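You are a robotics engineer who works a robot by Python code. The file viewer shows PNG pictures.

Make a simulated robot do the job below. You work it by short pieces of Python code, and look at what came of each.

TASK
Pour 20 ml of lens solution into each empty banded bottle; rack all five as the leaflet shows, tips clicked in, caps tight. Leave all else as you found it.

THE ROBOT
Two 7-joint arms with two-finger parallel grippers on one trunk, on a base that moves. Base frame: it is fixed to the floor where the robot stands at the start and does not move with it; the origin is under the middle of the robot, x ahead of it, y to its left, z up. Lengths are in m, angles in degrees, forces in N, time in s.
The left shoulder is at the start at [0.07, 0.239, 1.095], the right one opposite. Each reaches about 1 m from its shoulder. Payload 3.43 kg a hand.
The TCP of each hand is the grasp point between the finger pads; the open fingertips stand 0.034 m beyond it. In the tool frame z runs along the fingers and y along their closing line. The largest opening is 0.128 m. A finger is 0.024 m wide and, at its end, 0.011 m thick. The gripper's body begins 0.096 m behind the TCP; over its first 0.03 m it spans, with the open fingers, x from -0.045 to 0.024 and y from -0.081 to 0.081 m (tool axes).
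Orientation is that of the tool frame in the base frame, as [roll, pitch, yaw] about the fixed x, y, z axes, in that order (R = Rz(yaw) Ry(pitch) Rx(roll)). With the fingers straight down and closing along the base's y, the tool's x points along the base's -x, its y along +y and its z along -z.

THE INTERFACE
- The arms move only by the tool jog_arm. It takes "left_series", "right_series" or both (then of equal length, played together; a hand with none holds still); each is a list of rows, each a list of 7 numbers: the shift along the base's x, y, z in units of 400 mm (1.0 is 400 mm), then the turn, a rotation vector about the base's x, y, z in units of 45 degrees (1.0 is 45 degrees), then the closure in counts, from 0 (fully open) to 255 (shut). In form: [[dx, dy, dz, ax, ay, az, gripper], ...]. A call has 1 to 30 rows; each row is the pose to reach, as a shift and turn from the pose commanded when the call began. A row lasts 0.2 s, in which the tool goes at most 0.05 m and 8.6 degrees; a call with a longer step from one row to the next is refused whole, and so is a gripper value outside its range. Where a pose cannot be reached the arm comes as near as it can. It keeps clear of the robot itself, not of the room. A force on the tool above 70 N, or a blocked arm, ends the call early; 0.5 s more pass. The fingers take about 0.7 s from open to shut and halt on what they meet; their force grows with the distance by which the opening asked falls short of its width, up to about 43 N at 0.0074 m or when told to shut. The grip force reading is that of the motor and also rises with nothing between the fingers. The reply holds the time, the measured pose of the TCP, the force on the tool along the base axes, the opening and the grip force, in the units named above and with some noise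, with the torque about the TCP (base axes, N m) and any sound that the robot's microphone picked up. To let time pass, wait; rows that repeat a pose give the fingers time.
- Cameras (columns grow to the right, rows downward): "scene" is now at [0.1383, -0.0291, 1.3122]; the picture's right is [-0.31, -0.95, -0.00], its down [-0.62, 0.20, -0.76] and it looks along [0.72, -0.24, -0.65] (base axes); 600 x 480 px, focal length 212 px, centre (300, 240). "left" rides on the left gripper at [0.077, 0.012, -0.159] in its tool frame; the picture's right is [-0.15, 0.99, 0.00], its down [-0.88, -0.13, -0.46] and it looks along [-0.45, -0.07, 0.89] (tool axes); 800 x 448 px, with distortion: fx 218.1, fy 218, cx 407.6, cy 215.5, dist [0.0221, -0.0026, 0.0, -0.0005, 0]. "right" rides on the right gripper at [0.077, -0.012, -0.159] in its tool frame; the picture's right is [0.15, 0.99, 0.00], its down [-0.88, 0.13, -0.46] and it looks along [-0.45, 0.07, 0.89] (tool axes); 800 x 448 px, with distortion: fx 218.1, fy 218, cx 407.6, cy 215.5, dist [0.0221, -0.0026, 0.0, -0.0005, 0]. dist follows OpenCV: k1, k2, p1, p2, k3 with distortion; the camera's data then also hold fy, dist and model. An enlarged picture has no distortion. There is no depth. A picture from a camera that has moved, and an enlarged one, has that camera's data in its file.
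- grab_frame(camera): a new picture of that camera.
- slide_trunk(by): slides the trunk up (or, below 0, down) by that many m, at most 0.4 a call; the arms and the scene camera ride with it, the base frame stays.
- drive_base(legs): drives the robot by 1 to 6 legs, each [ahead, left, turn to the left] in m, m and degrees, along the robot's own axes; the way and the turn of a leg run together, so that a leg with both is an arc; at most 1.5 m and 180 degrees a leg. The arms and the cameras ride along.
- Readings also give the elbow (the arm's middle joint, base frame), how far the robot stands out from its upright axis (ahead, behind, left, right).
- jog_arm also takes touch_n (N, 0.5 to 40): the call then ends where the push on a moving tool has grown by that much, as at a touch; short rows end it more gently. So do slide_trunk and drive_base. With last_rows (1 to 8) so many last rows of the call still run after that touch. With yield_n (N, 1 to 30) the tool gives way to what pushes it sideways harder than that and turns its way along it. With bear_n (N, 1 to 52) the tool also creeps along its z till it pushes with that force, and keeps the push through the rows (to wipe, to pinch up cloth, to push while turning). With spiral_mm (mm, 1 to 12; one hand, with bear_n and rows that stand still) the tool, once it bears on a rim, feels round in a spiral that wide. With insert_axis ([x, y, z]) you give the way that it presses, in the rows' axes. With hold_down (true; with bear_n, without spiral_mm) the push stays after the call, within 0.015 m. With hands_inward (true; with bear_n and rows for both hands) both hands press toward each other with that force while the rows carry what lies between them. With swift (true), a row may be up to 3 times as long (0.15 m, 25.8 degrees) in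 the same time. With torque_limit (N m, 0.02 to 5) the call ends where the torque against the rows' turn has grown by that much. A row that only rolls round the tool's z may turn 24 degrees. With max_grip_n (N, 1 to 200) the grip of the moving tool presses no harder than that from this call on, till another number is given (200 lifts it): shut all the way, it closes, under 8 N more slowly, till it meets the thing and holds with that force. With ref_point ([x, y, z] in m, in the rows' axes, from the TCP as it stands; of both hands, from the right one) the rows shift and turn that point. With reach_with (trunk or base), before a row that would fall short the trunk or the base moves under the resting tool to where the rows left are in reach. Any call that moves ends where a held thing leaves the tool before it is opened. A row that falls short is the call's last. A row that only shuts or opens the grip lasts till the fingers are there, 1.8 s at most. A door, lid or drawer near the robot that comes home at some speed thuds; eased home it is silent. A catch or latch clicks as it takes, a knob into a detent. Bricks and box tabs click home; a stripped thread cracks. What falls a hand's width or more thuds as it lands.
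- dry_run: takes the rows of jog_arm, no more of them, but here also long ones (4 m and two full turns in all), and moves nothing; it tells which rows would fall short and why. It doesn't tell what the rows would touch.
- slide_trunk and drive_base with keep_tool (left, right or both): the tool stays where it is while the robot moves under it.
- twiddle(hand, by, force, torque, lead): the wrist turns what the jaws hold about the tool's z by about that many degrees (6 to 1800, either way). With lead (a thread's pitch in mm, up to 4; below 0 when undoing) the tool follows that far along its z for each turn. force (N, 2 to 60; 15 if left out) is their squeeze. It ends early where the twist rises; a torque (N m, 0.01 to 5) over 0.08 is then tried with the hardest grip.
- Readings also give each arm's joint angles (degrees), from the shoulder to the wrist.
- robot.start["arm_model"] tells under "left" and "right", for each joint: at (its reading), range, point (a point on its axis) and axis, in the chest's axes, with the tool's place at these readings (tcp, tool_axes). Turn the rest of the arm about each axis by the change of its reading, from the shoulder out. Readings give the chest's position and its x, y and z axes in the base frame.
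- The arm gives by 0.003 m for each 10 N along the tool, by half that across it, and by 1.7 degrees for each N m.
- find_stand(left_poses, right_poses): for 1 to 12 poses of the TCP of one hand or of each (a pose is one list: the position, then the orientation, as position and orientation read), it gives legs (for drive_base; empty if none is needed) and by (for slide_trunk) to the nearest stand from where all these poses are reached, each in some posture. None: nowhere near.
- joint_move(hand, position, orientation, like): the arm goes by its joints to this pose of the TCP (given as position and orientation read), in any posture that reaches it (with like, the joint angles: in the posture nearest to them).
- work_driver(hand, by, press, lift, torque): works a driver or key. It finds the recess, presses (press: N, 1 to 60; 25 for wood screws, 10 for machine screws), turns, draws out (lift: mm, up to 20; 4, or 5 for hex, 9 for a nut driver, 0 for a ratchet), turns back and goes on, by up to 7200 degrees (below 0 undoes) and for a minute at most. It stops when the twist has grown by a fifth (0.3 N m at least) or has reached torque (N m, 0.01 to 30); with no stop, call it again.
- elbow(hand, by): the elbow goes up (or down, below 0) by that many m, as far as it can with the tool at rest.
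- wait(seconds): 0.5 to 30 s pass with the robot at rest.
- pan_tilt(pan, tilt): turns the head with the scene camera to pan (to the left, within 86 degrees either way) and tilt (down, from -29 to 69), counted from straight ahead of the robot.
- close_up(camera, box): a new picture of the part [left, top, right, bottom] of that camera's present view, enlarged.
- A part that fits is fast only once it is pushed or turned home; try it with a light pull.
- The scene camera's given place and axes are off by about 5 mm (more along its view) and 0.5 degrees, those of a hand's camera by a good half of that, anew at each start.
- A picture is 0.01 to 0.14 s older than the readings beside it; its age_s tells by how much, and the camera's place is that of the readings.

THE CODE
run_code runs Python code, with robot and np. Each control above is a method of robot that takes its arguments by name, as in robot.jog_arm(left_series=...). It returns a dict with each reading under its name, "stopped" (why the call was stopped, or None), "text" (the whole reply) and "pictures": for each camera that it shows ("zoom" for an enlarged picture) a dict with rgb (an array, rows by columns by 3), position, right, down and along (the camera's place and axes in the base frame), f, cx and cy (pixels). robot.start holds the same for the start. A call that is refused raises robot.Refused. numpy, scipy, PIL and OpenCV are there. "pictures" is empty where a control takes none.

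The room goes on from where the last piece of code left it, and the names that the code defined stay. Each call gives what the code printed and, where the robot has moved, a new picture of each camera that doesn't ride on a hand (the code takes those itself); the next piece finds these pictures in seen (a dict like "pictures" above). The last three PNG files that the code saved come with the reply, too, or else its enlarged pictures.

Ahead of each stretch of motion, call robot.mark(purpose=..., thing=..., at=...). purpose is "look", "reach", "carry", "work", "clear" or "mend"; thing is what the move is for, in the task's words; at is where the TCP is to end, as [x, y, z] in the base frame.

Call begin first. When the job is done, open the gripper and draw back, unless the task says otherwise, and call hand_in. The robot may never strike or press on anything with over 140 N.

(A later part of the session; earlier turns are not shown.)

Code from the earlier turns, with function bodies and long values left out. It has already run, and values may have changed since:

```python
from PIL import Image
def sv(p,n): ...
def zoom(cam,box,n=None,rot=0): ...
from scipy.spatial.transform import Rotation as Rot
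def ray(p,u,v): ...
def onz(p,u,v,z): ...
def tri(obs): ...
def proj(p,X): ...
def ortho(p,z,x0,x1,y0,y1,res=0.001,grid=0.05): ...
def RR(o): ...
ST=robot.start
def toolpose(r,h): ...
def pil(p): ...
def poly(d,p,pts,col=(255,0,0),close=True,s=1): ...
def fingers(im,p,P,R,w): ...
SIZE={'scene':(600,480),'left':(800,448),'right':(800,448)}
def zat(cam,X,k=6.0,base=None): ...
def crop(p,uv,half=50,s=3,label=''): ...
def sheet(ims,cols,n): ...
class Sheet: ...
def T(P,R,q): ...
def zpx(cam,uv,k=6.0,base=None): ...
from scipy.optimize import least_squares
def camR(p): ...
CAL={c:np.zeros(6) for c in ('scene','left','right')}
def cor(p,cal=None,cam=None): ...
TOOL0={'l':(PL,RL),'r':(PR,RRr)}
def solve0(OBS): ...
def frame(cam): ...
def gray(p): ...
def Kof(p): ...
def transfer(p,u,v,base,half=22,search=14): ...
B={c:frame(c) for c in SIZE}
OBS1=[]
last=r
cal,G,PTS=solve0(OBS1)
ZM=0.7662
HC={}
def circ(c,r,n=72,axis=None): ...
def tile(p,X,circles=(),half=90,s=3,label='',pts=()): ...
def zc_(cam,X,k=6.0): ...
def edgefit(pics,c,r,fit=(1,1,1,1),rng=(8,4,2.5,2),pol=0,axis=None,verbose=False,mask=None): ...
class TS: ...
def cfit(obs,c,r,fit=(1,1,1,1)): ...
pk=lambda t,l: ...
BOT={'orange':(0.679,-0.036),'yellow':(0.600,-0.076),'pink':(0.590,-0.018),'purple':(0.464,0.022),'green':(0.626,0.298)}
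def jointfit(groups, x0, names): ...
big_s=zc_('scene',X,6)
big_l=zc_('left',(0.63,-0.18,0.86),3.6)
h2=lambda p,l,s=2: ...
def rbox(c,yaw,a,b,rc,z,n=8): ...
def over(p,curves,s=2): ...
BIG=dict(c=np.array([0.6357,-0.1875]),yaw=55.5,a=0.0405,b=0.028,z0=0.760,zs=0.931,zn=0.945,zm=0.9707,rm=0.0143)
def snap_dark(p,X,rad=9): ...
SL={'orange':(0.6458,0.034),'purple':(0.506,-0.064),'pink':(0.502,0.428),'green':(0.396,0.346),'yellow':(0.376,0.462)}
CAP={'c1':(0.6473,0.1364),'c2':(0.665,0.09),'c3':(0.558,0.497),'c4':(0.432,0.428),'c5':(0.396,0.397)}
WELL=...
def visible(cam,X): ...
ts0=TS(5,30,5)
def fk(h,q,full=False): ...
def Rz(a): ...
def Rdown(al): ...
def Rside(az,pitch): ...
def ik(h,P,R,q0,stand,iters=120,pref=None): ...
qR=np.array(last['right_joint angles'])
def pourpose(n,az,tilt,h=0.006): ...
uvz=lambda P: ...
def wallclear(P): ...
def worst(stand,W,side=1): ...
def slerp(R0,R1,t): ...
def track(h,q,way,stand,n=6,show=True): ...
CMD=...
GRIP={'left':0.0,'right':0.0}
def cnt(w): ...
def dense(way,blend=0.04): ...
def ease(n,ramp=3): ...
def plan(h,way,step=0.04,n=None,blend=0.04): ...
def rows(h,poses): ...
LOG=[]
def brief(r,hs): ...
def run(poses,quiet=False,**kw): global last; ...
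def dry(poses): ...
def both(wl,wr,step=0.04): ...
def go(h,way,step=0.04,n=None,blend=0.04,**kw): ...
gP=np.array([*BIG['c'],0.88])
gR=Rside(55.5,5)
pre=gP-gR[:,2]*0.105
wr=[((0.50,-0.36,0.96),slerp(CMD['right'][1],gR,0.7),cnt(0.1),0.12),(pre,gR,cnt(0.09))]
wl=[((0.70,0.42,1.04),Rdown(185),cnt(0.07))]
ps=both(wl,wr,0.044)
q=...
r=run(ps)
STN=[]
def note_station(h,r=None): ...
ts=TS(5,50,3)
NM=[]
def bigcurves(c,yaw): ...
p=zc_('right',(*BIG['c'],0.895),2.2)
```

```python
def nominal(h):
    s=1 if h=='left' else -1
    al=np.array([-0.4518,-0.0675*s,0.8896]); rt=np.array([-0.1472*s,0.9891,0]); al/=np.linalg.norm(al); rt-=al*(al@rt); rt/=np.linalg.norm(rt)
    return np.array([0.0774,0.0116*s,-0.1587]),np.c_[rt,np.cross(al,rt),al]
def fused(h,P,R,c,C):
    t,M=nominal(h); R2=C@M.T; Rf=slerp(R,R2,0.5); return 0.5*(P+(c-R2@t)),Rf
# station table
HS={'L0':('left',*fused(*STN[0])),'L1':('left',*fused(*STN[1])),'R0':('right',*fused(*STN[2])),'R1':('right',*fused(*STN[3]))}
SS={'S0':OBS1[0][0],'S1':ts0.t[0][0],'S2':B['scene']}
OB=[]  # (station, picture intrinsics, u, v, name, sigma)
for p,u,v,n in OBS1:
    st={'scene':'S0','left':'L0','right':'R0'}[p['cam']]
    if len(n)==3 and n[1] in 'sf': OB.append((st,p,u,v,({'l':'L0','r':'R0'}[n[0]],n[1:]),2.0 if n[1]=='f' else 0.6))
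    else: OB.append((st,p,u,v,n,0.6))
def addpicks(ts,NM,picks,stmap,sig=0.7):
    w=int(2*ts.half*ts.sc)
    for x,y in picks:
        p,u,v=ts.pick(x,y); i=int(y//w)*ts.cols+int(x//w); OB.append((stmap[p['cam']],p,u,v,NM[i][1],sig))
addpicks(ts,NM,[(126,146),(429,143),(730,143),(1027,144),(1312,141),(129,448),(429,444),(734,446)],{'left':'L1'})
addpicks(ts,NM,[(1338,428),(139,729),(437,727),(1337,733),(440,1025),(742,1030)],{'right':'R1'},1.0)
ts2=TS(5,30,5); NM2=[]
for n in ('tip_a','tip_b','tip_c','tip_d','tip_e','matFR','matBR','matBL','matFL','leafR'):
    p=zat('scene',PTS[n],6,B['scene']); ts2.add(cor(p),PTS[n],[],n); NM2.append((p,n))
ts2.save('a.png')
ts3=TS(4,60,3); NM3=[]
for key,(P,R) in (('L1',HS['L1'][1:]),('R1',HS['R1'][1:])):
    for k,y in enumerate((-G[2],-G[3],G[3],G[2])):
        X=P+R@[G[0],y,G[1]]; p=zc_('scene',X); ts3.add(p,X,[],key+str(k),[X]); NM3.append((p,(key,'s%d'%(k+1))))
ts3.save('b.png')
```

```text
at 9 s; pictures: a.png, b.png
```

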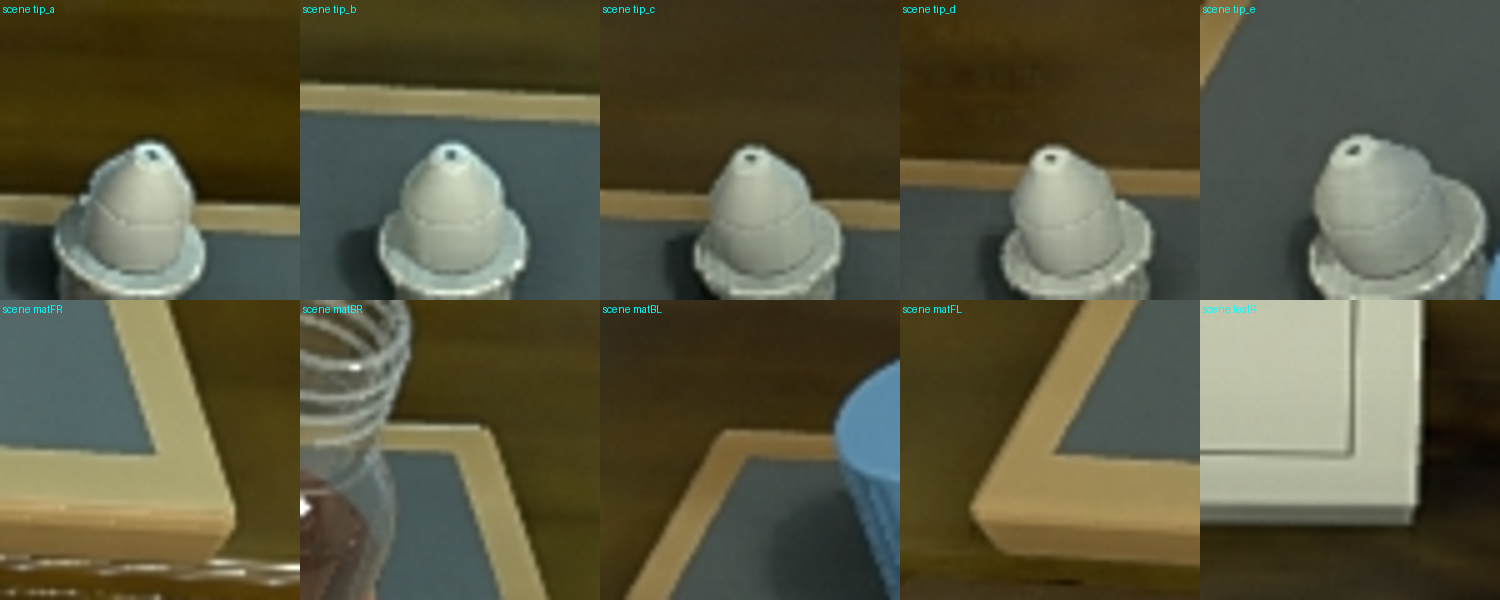

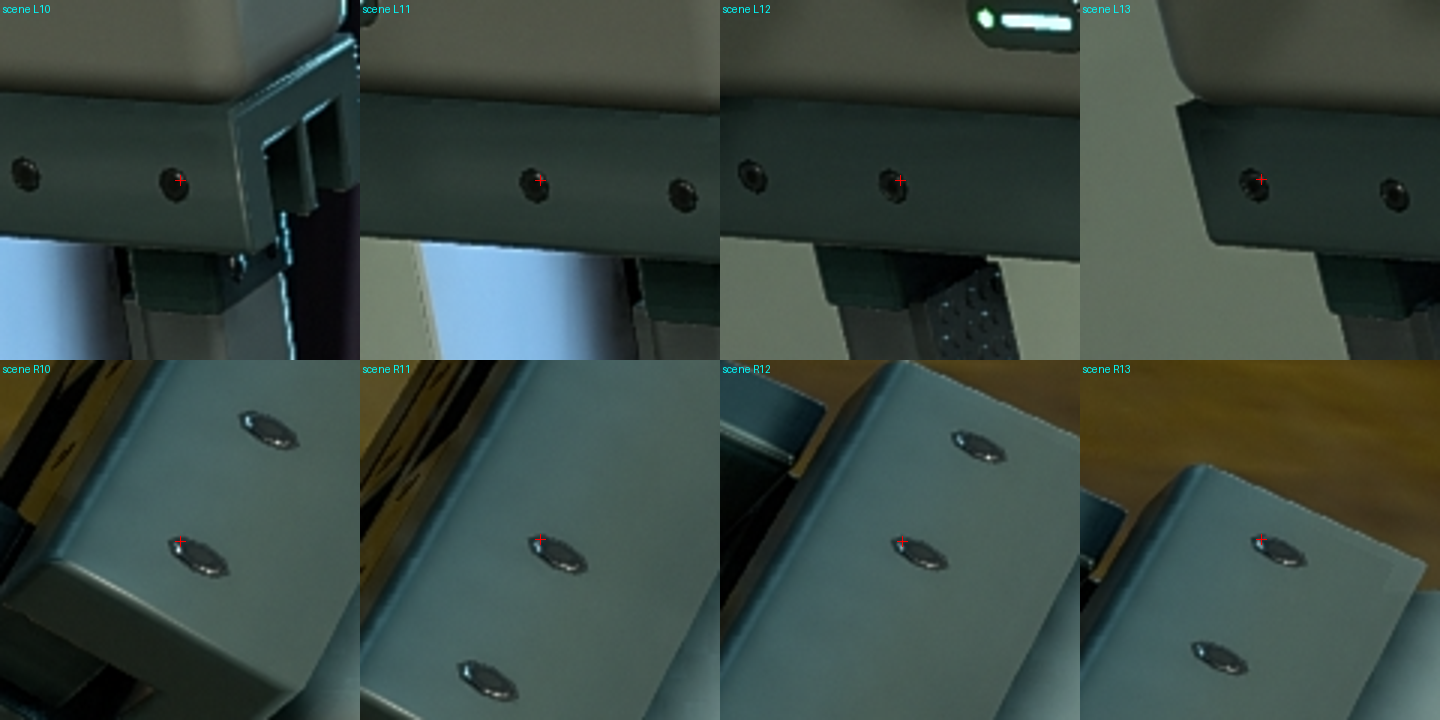

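```python
addpicks(ts2,NM2,[(152,154),(451,154),(751,158),(1050,158),(1353,150),(157,455),(455,453),(747,456),(1053,454),(1352,454)],{'scene':'S2'},0.5)
addpicks(ts3,NM3,[(174,185),(534,185),(893,185),(1253,185),(198,557),(558,554),(919,553),(1278,551)],{'scene':'S2'},0.6)
def withpose(p,c,C):
    q=dict(p); q['position']=c; q['right'],q['down'],q['along']=C.T; return q
def BA(verbose=True):
    names=sorted({o[4] for o in OB if isinstance(o[4],str)}); hs=list(HS); ss=sorted({o[0] for o in OB if o[0][0]=='S'})
    n1=25; n2=n1+6*len(hs); n3=n2+6*len(ss)
    def state(x):
        hc={}
        for i,h in enumerate(('left','right')):
            t,M=nominal(h); c=x[6+6*i:12+6*i]; hc[h]=(t+M@c[:3],M@Rot.from_rotvec(c[3:]).as_matrix())
        tp={}; cams={}
        for i,k in enumerate(hs):
            h,P,R=HS[k]; d=x[n1+6*i:n1+6*i+6]; P=P+d[:3]; R=Rot.from_rotvec(d[3:]).as_matrix()@R; tp[k]=(P,R); cams[k]=(P+R@hc[h][0],R@hc[h][1])
        for i,k in enumerate(ss):
            p=SS[k]; d=x[n2+6*i:n2+6*i+6]+x[:6]; C=camR(p); cams[k]=(np.array(p['position'])+C@d[:3],C@Rot.from_rotvec(d[3:]).as_matrix())
        return hc,tp,cams,dict(zip(names,x[n3:].reshape(-1,3)))
    def res(x,show=False):
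        hc,tp,cams,Xs=state(x); g=x[18:25]; r=[]
        for st,p,u,v,n,s in OB:
            if isinstance(n,str): X=Xs[n]
            else:
                P,R=tp[n[0]]; k=int(n[1][1])-1
                t=(g[0],[-g[2],-g[3],g[3],g[2]][k],g[1]) if n[1][0]=='s' else ([g[4],-g[4],g[4],-g[4]][k],[-g[5],-g[5],g[5],g[5]][k],g[6])
                X=P+R@np.array(t)
            e=proj(withpose(p,*cams[st]),X)-[u,v]; r+=list(e/s)
            if show and np.abs(e).max()>1.0: print(st,n,e.round(1),end=' | ')
        r+=list(x[:6]/[.004,.004,.007,.008,.008,.008])+list(x[6:18]/([.003,.003,.004,.005,.005,.005]*2))
        r+=list(x[n1:n2]/([.0007]*3+[.0012]*3)*1 if False else x[n1:n2]/np.tile([.0007]*3+[.0012]*3,len(hs)))+list(x[n2:n3]/np.tile([.0004]*3+[.0008]*3,len(ss)))
        r+=[(g[4]-0.012)/0.0005,(g[5]-0.064)/0.0003,(g[6]-0.034)/0.0003]
        for pre in ('tip','mat'):
            zs=np.array([Xs[n][2] for n in names if n.startswith(pre)]); r+=list((zs-zs.mean())/0.0001)
        return np.array(r)
    x0=np.r_[np.zeros(18),G,np.zeros(n3-n1),np.array([PTS[n] for n in names]).ravel()]
    s=least_squares(res,x0,x_scale=0.001,loss='soft_l1'); res(s.x,True); hc,tp,cams,Xs=state(s.x)
    sd=np.sqrt(np.diag(np.linalg.inv(s.jac.T@s.jac)))
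    if verbose:
        print('\ncost',round(s.cost,1),'scene',s.x[:6],'\nleft',s.x[6:12],sd[6:12],'\nright',s.x[12:18],sd[12:18],'\nG',s.x[18:25])
        for i,k in enumerate(hs): print(k,(s.x[n1+6*i:n1+6*i+6]*1000).round(1))
        for i,k in enumerate(ss): print(k,(s.x[n2+6*i:n2+6*i+6]*1000).round(1))
        for i,n in enumerate(names): print(n,Xs[n],((Xs[n]-PTS[n])*1000).round(1),(sd[n3+3*i:n3+3*i+3]*1000).round(1))
    return s.x,hc,tp,cams,Xs
xb,hc,tp,cams,Xs=BA()
```

```text
L0 ('L0', 'f2') [ 0.6 -1.4] | L0 ('L0', 'f4') [0.3 1.8] | R0 ('R0', 'f4') [-1.5 -0.8] | 
cost 11.4 scene [0.0001 0.001  0.007  0.0033 0.0075 0.005 ] 
left [-0.0019 -0.0004 -0.0007  0.0028  0.0045  0.001 ] [0.0001 0.0003 0.001  0.0011 0.0008 0.0007] 
right [ 0.0009  0.0022  0.0013 -0.0002  0.0037 -0.0018] [0.0001 0.0003 0.001  0.0011 0.0008 0.0007] 
G [ 0.0232 -0.1046  0.0533  0.0292  0.0118  0.0646  0.0339]
L0 [-0.1 -0.1  0.   0.   0.4  0.2]
L1 [-0.2 -0.1  0.3 -0.3 -0.4  0. ]
R0 [ 0.2  0.1  0.2 -0.   0.4  0.5]
R1 [ 0.1 -0.4 -0.5 -0.7 -0.3 -0.1]
S0 [-0.   0.2 -0.2 -0.2 -0.1 -0. ]
S2 [ 0.  -0.2  0.2  0.2  0.1  0.1]
leafL [0.6806 0.5539 0.7707] [-0.5 -0.7  2.7] [0.8 1.  1. ]
leafR [0.8109 0.1736 0.7706] [-0.6 -0.3  2.4] [0.7 0.5 1. ]
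matBL [0.5755 0.546  0.7684] [-0.2 -0.4  2.3] [0.7 0.8 0.9]
matBR [ 0.7516 -0.0672  0.7684] [-0.7  0.   2.2] [0.7 0.5 0.9]
matFL [0.3084 0.4693 0.7684] [ 0.7 -0.3  2.2] [0.7 0.8 0.9]
matFR [ 0.4846 -0.144   0.7684] [-0.5  0.2  2.2] [0.6 0.5 0.9]
tip_a [0.715  0.0145 0.7925] [-0.7 -0.1  2.4] [0.6 0.4 0.9]
tip_b [0.6365 0.22   0.7925] [-0.5 -0.3  2.4] [0.6 0.5 0.9]
tip_c [0.61   0.3753 0.7925] [-0.4 -0.5  2.4] [0.6 0.6 0.9]
tip_d [0.5819 0.4535 0.7925] [-0.3 -0.5  2.3] [0.6 0.7 0.9]
tip_e [0.4413 0.4699 0.7925] [ 0.7 -0.4  2.4] [0.7 0.8 0.9]
at 9 s; pictures: none, as the robot has not moved
```

```python
def adopt(xb,hc,tp,cams,Xs):
    global G,ZM
    sh=np.mean([Xs[n]-PTS[n] for n in Xs],0)
    CAL['scene']=xb[:6]; HC.update(hc); G=xb[18:25]; PTS.update(Xs); ZM=PTS['matFR'][2]
    for D in (BOT,SL,CAP,WELL):
        for n in D: D[n]=np.array(D[n])+sh[:2]
    BIG['c']=BIG['c']+sh[:2]
    for k in ('z0','zs','zn','zm'): BIG[k]+=sh[2]
    print('shift',sh)
adopt(xb,hc,tp,cams,Xs)
TP={'left':tp['L1'],'right':tp['R1']}
cor_old=cor
def cor(p,cal=None,cam=None):
    cam=cam or p['cam']
    if cam=='scene': return cor_old(p,None,'scene')
    P,R=TP[cam]; q=withpose(p,P+R@HC[cam][0],R@HC[cam][1]); q['cam']=cam; return q
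def sync(hs=('left','right')):
    "fresh base frames, and the best estimate of each tool's pose"
    B['scene']=frame('scene')
    for h in hs:
        note_station(h); TP[h]=fused(*STN[-1])
        print(h,'TP',TP[h][0],'minus cmd mm',((TP[h][0]-CMD[h][0])*1000).round(1),'deg',np.degrees(Rot.from_matrix(TP[h][1]@CMD[h][1].T).as_rotvec()).round(2))
big_l=withpose(big_l,*cams['L0']); big_s=withpose(big_s,*cams['S0'])
m=cfit(h2(big_s,[(502,98),(563,59),(623,98),(562,128)])+h2(big_l,[(83,780),(140,734),(250,770),(318,858),(150,870)]),(0.63,-0.19,0.97),0.014); print('mouth',m)
BIG['c']=m[0][:2]; BIG['zm']=m[0][2]; BIG['b']=0.0295
def bigcurves(c,yaw): return [rbox(c,yaw,BIG['a'],BIG['b'],0.008,z) for z in (0.765,0.7955,0.928)]+[((*c,BIG['zm']),BIG['rm'])]
p=zc_('right',(*BIG['c'],0.88),2.1); over(p,bigcurves(BIG['c'],55.5)).save('a.png')
p=zc_('scene',(*BIG['c'],0.87),6); over(p,bigcurves(BIG['c'],55.5)).save('b.png')
print(TP['right'][1].T@(np.array([*BIG['c'],0.88])-TP['right'][0]), TP['right'][0]-CMD['right'][0],TP['left'][0]-CMD['left'][0])
```

```text
shift [-0.0003 -0.0003  0.0023]
mouth (array([ 0.635 , -0.1876,  0.9725,  0.0144]), np.float64(0.0010290789124491346))
[0.001  0.0011 0.1048] [-0.001   0.0003 -0.0004] [-0.0018  0.0018  0.0025]
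at 9 s; pictures: a.png, b.png
```

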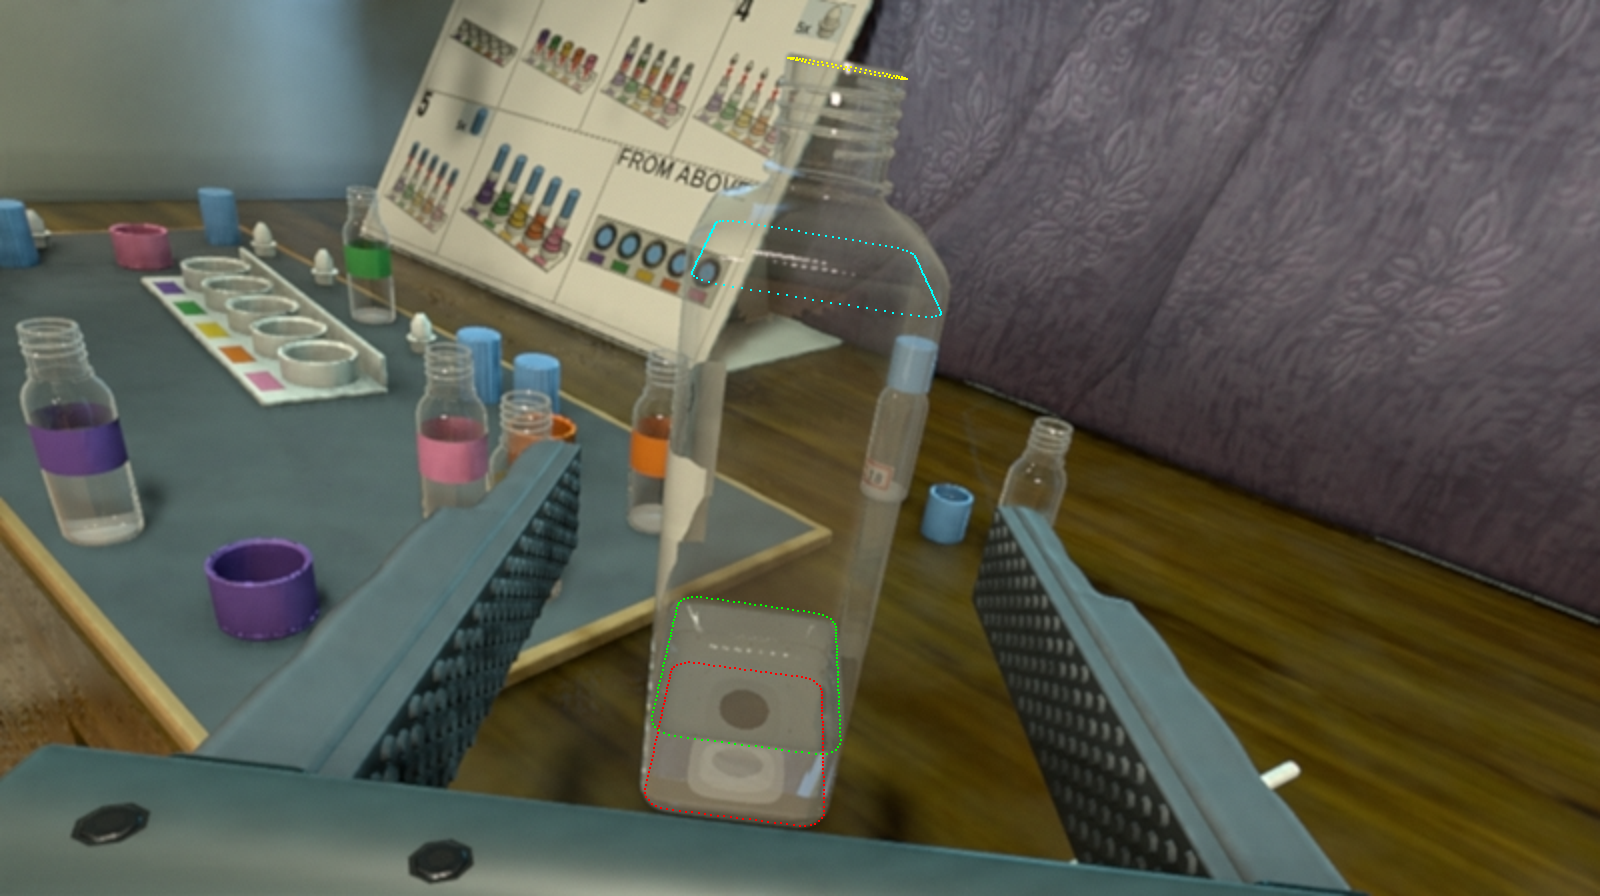

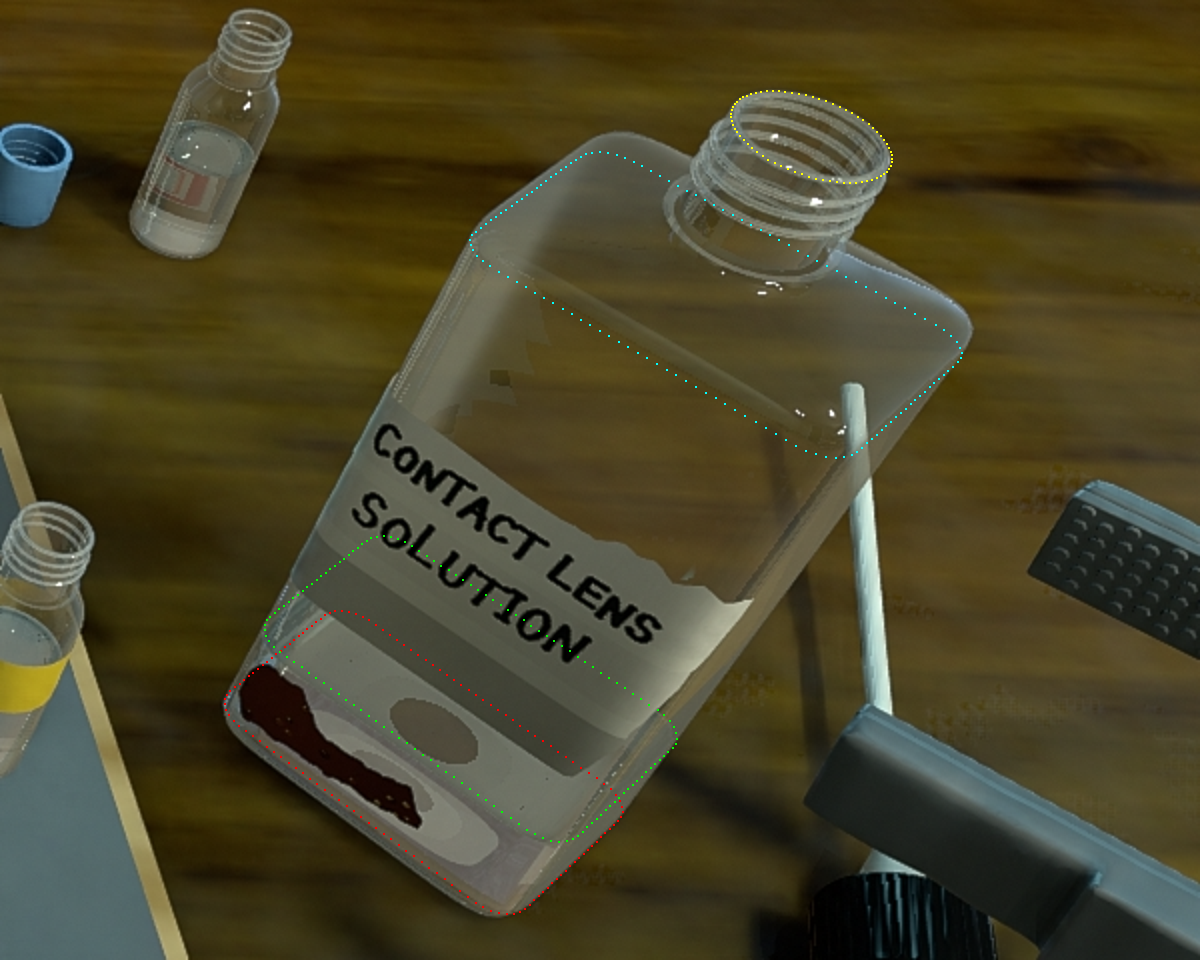

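```python
CMD['left'][0]=TP['left'][0].copy(); CMD['right'][0]=0.5*(CMD['right'][0]+TP['right'][0])
gP=np.array([*BIG['c'],0.882])
ps=plan('right',[(gP,gR,cnt(0.078))],0.03)
r=run({'right':ps})
r=run({'right':[(gP,gR,255)]*2},max_grip_n=30)
sync(['right'])
p=zc_('right',(*BIG['c'],0.94),2.5); over(p,bigcurves(BIG['c'],55.5)).save('a.png')
p=zc_('scene',(*BIG['c'],0.87),6); over(p,bigcurves(BIG['c'],55.5)).save('b.png')
```

```text
t 11.3
 right P [ 0.633  -0.1858  0.8834] dP(mm) [-2.   1.8  1.4] dR [-0.1  0.4  0.1] F [-0.4, 0.1, -0.2] T [0.0, 0.01, 0.02] w 0.0778 gf 0.1 q [51, 63, -70, 112, -4, 8, -108] elbow uvz [ 0.08 -0.65  0.96]
  * right joints allow a turn about the tool's z of: [350.0, -130.0]
t 12.8
 right P [ 0.633  -0.186   0.8832] dP(mm) [-2.   1.6  1.2] dR [-0.   0.1 -0.1] F [0.34, -0.4, 0.54] T [0.0, -0.04, 0.0] w 0.0630 gf 26.4 q [50, 62, -70, 112, -4, 8, -108] elbow uvz [ 0.07 -0.65  0.96]
  * right joints allow a turn about the tool's z of: [350.0, -130.0]
right TP [ 0.6323 -0.1863  0.8826] minus cmd mm [-2.7  1.3  0.6] deg [-0.04  0.15 -0.13]
at 13 s; pictures: scene, a.png, b.png
```

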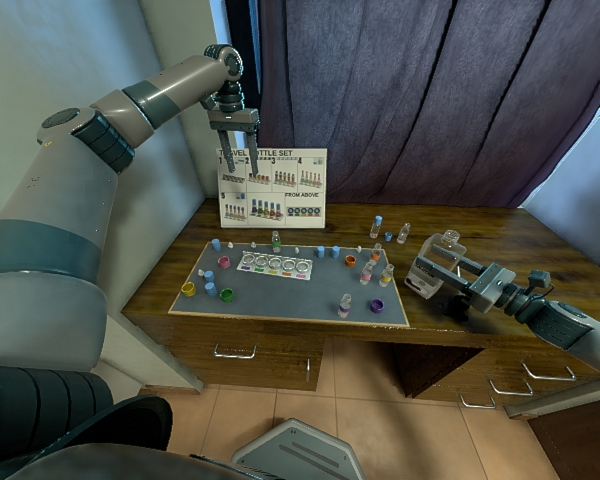

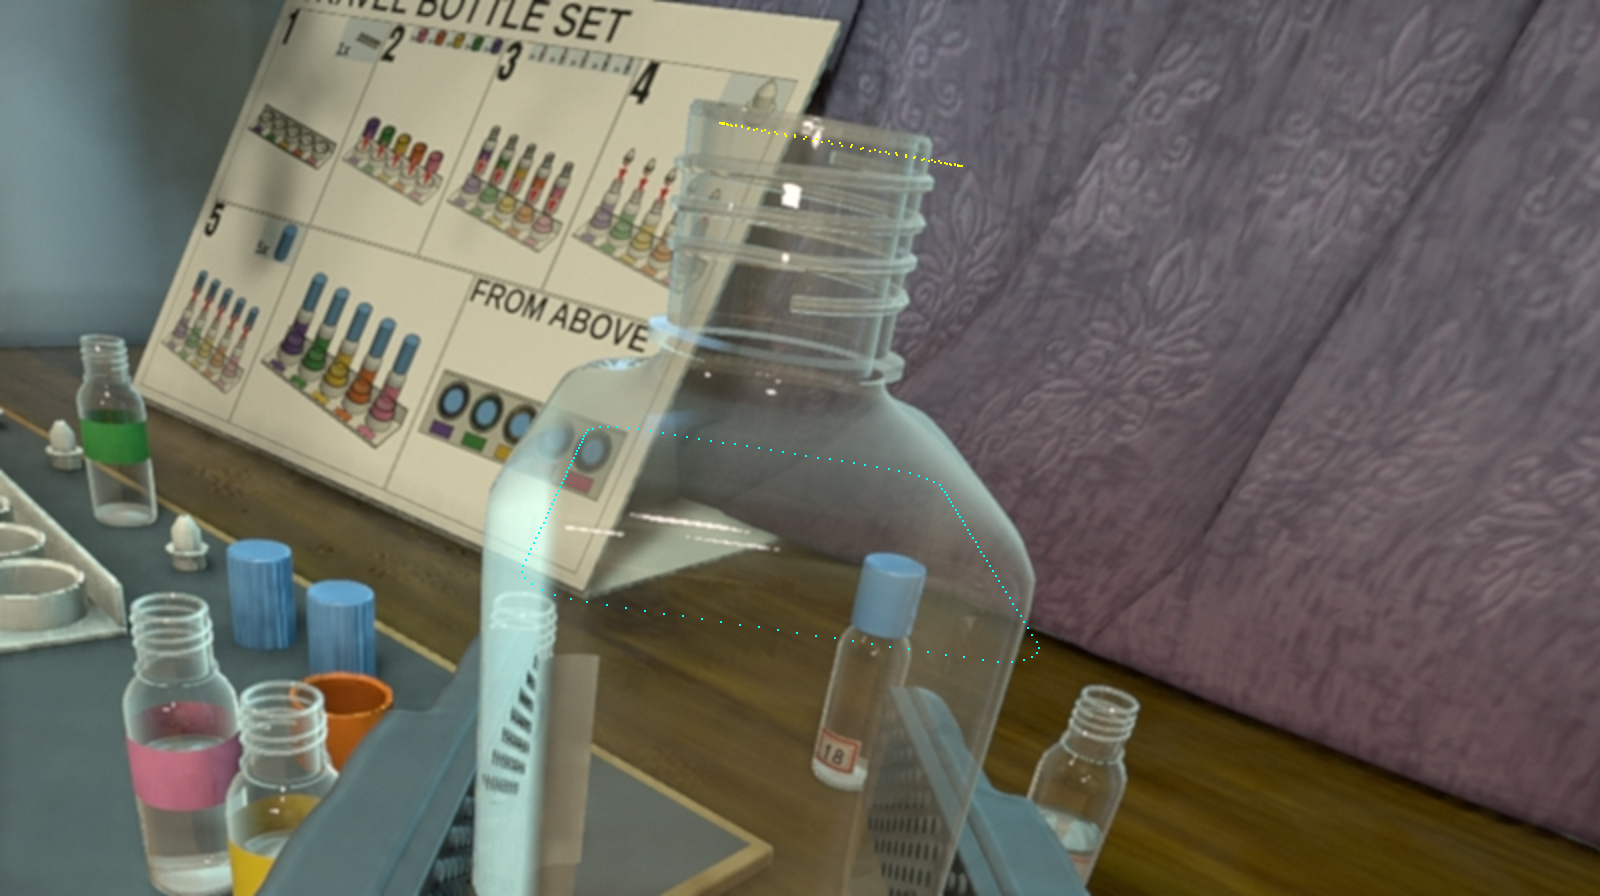

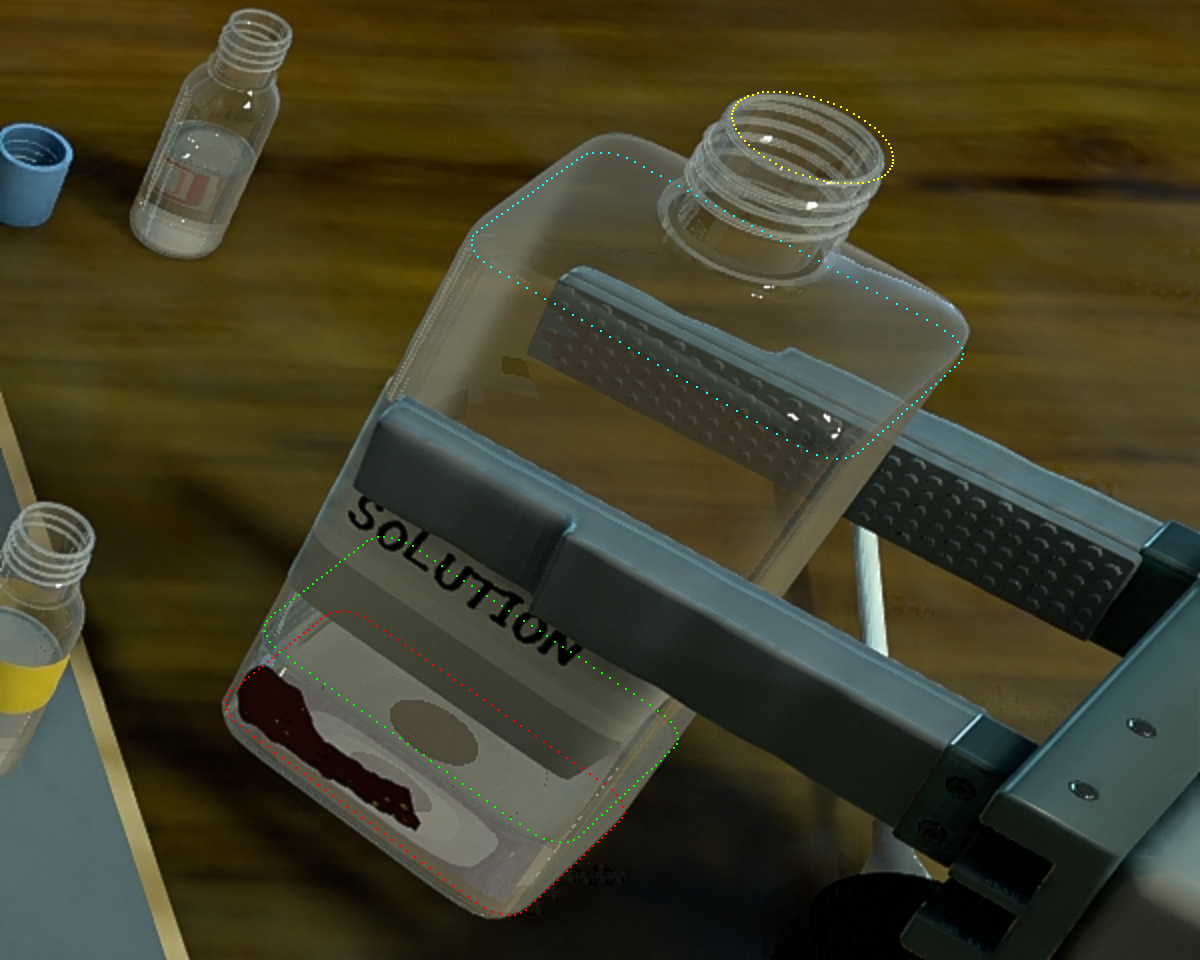

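```python
HS['R2']=('right',*TP['right']); SS['S3']=B['scene']
ts=TS(5,50,3); NM=[]
for n in ('tip_b','tip_c','tip_d','matBR','leafR'):
    p=zat('right',PTS[n],5,B['right']); ts.add(cor(p),PTS[n],[],n,[PTS[n]]); NM.append((p,n))
P,R=TP['right']
for k,y in enumerate((-G[2],-G[3],G[3],G[2])):
    X=P+R@[G[0],y,G[1]]; p=zc_('scene',X); ts.add(p,X,[],str(k),[X]); NM.append((p,('R2','s%d'%(k+1))))
for n in ('matFR','tip_a','tip_d','matFL'):
    p=zat('scene',PTS[n],6,B['scene']); ts.add(cor(p),PTS[n],[],n,[PTS[n]]); NM.append((p,n))
ts.save('a.png')
X=(*BIG['c'],0.965); tm=TS(2,130,3); tm.add(zc_('scene',X),X); tm.add(zc_('right',X,3),X); tm.save('b.png')
```

```text
at 13 s; pictures: a.png, b.png
```

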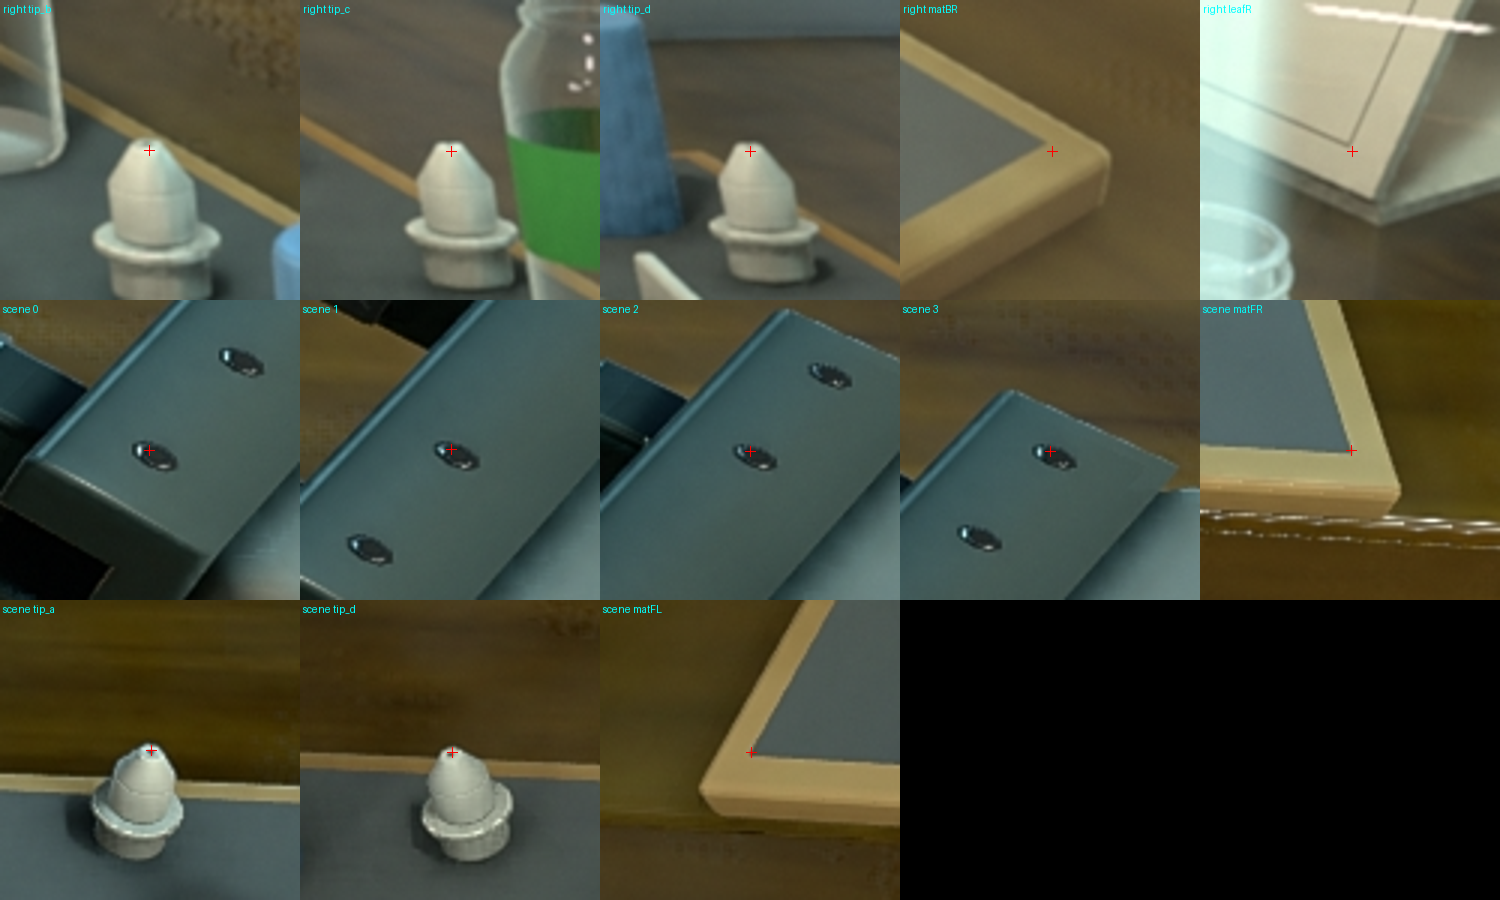

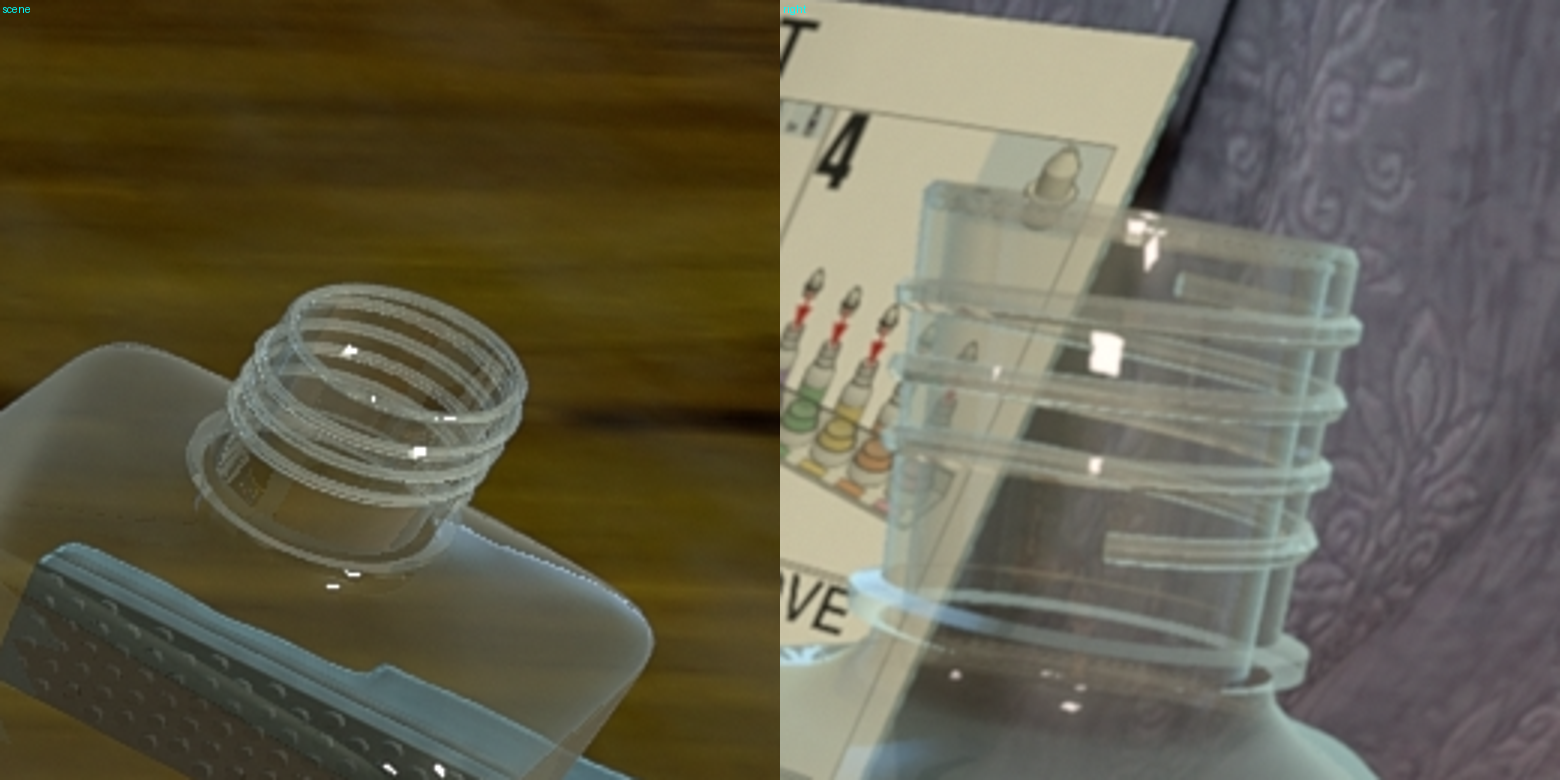

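```python
addpicks(ts,NM,[(146,141),(447,145),(746,145),(1046,143),(1351,144)],{'right':'R2'},1.0)
addpicks(ts,NM,[(154,456),(456,455),(755,456),(1054,456),(1352,453),(151,751),(451,754),(751,754)],{'scene':'S3'},0.6)
xb,hc,tp,cams,Xs=BA(); adopt(xb,hc,tp,cams,Xs); TP['right']=tp['R2']
print(TP['right'][0]-CMD['right'][0])
fix=lambda o,k:(withpose(o[0],*cams[k]),o[1],o[2])
os_=[fix(o,'S3') for o in pk(tm,[(287,327),(350,284),(440,296),(528,378),(470,421),(360,401)])]
e1,e2=[fix(o,'R2') for o in pk(tm,[(925,180),(1360,249)])]
P,R=TP['right']
def res(x):
    c=x[:3]; r=[np.linalg.norm(onz(p,u,v,c[2])[:2]-c[:2])-x[3] for p,u,v in os_]
    for (p,u,v),s in ((e1,-1),(e2,1)):
        o,d=ray(p,u,v); X=c+s*R[:,1]*x[3]; r+=list(2*np.cross(X-o,d))
    return r
o=least_squares(res,[*BIG['c'],0.9725,0.0144],x_scale=0.001); print(o.x,np.abs(o.fun).max())
MOUTH_T=R.T@(o.x[:3]-P); print('mouth in tool',MOUTH_T); AX_T=R.T@np.array([0,0,1.]); print(AX_T)
```

```text
L0 ('L0', 'f2') [ 0.7 -1.2] | L0 ('L0', 'f4') [0.3 1.9] | R0 ('R0', 'f4') [-1.7 -0.9] | 
cost 13.2 scene [0.0001 0.0008 0.0067 0.0034 0.0074 0.005 ] 
left [-0.002  -0.0004 -0.0011  0.0028  0.0045  0.001 ] [0.0001 0.0002 0.0008 0.001  0.0008 0.0007] 
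right [ 0.0009  0.0022  0.0009 -0.0005  0.0038 -0.0018] [0.0001 0.0002 0.0008 0.0009 0.0007 0.0006] 
G [ 0.0234 -0.105   0.0533  0.0293  0.0118  0.0647  0.0339]
L0 [-0.2 -0.1  0.1 -0.   0.4  0.2]
L1 [-0.3 -0.2  0.4 -0.3 -0.3  0. ]
R0 [ 0.1  0.1  0.2 -0.1  0.4  0.5]
R1 [ 0.1 -0.  -0.3 -0.4 -0.4  0. ]
R2 [ 0.2 -0.4 -0.3 -0.5  0.  -0. ]
S0 [-0.   0.2 -0.3 -0.3 -0.  -0. ]
S2 [-0.  -0.1  0.2  0.2  0.1  0.1]
S3 [ 0.  -0.1  0.1  0.1 -0.   0. ]
leafL [0.6803 0.5538 0.7712] [-0.3 -0.1  0.6] [0.8 1.  0.9]
leafR [0.8106 0.1736 0.7712] [-0.3 -0.   0.5] [0.6 0.5 0.8]
matBL [0.5752 0.546  0.7689] [-0.3 -0.1  0.5] [0.6 0.8 0.7]
matBR [ 0.7513 -0.0671  0.7689] [-0.3  0.1  0.5] [0.6 0.5 0.7]
matFL [0.3082 0.4692 0.7689] [-0.2 -0.1  0.5] [0.7 0.8 0.7]
matFR [ 0.4844 -0.144   0.7689] [-0.3  0.   0.5] [0.5 0.5 0.7]
tip_a [0.7147 0.0145 0.793 ] [-0.3  0.   0.5] [0.6 0.4 0.7]
tip_b [0.6362 0.22   0.793 ] [-0.3 -0.   0.5] [0.5 0.5 0.7]
tip_c [0.6098 0.3752 0.793 ] [-0.3 -0.   0.5] [0.6 0.6 0.7]
tip_d [0.5816 0.4535 0.793 ] [-0.3 -0.   0.5] [0.6 0.7 0.7]
tip_e [0.4411 0.4698 0.793 ] [-0.2 -0.1  0.5] [0.7 0.8 0.7]
shift [-0.0003 -0.      0.0005]
[-0.0025  0.0009  0.0002]
[ 0.6324 -0.1853  0.9742  0.0145] 0.001296396826370904
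mouth in tool [ 0.0917 -0.001  -0.0071]
[ 0.996  -0.0015 -0.0895]
at 13 s; pictures: none, as the robot has not moved
```

```python
ZB=0.849+(ZM-0.7662); print(ZM,ZB,BOT)
UP_T=np.array([0.0895,0,0.996]); LIP_T=MOUTH_T+0.0145*UP_T
def lip_pose(n,az,tilt,back=0.002,up=0.004,off=np.zeros(3)):
    R=Rside(az,tilt+5.13); d=np.array([np.cos(np.radians(az)),np.sin(np.radians(az)),0])
    return np.array([*BOT[n],ZB+up])-back*d+off-R@LIP_T,R
def bottle_pts(P,R):
    pts=[]
    for s in np.linspace(-0.211,-0.04,12):
        for a in (-0.0405,0,0.0405):
            for b in (-0.0315,0,0.0315): pts.append(MOUTH_T+s*AX_T+a*UP_T+[0,b,0])
    for sy in (-0.049,0.049):
        for sx in (-0.012,0.012): pts.append(np.array([sx,sy,0.034]))
    return P+np.array(pts)@R.T
def clearance(poses):
    out=[]
    for P,R,g in poses:
        Q=bottle_pts(P,R); d=[np.min(np.hypot(np.clip(np.linalg.norm(Q[:,:2]-BOT[n],axis=1)-0.014,0,None),np.clip(Q[:,2]-ZB,0,None))) for n in BOT]
        out.append((round(Q[:,2].min(),3),round(min(d),3)))
    return [(float(a),float(b)) for a,b in out]
P0=CMD['right'][0]; GRASP=(TP['right'][0].copy(),CMD['right'][0].copy(),CMD['right'][1].copy())
P1,R1=lip_pose('orange',85,78,0.003,0.02)
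way=[(P0+[0,0,0.055],Rside(57,8),None,0.04),((0.65,-0.16,0.94),Rside(72,45),None,0.1),(P1,R1)]
ps=plan('right',way,0.027); print(len(ps),clearance(ps)); dry({'right':ps})
```

```text
0.7689053786967003 0.8517053786967003 {'orange': array([ 0.674 , -0.0387]), 'yellow': array([ 0.5968, -0.0768]), 'pink': array([ 0.5854, -0.0208]), 'purple': array([0.459 , 0.0201]), 'green': array([0.6223, 0.2891])}
22 [(0.769, 0.049), (0.783, 0.054), (0.805, 0.055), (0.813, 0.057), (0.812, 0.058), (0.812, 0.06), (0.812, 0.061), (0.812, 0.062), (0.813, 0.063), (0.814, 0.063), (0.814, 0.063), (0.813, 0.061), (0.812, 0.058), (0.811, 0.054), (0.809, 0.046), (0.807, 0.039), (0.805, 0.033), (0.804, 0.029), (0.803, 0.026), (0.802, 0.023), (0.802, 0.023), (0.802, 0.023)]
every row is in reach
at 13 s; pictures: scene
```

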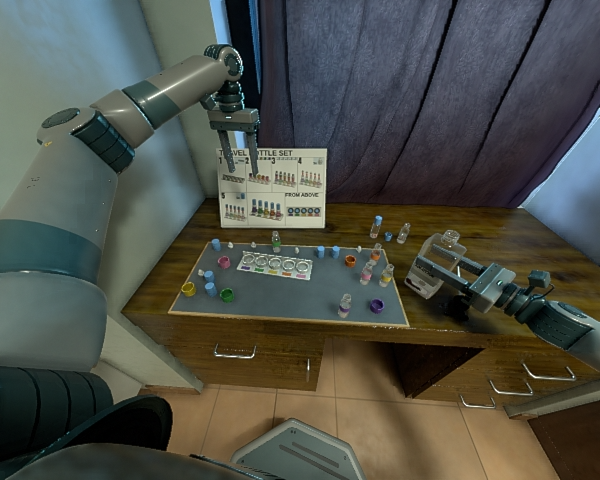

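```python
P1,R1=lip_pose('orange',85,80,0.003,0.018)
way=[(P0+[0,0,0.055],Rside(57,8),None,0.04),((0.65,-0.16,0.94),Rside(72,45),None,0.1),(P1,R1)]
robot.mark(purpose='carry',thing='lens solution bottle to the orange-banded bottle',at=[float(x) for x in P1])
r=go('right',way,0.027)
sync(['right'])
def pourview(n,fn='a.png',big=True):
    P,R=TP['right']; M=np.array([*BOT[n],ZB]); mouth=circ(P+R@MOUTH_T,0.0145,axis=R@AX_T)
    t=TS(2,120,3); X=M+[0,0,-0.015]
    t.add(zc_('scene',X),X,[(M,0.0088),mouth,((*BOT[n],ZM+0.040),0.0129)]); t.add(zc_('right',M,4),M,[(M,0.0088),mouth]); t.save(fn)
    if big: pil(zc_('scene',P+[0,0,-0.02],4)).resize((1200,960),Image.BICUBIC).save('b.png')
    return t
t=pourview('orange'); sv(B['right'],'c.png')
```

```text
t 18.2
 right P [ 0.6647 -0.133   0.8686] dP(mm) [-2.   1.7 -0.5] dR [-0.1  0.3  0.1] F [-0.2, 0.4, -2.1] T [0.12, -0.03, -0.03] w 0.0630 gf 25.4 q [113, 24, -126, 89, -64, 62, -33] elbow uvz [ 0.32 -0.5   1.23]
  * right joints allow a turn about the tool's z of: [210.0, -140.0]
right TP [ 0.6644 -0.1336  0.8684] minus cmd mm [-2.3  1.1 -0.7] deg [-0.11  0.29  0.11]
at 18 s; pictures: scene, a.png, b.png, c.png
```

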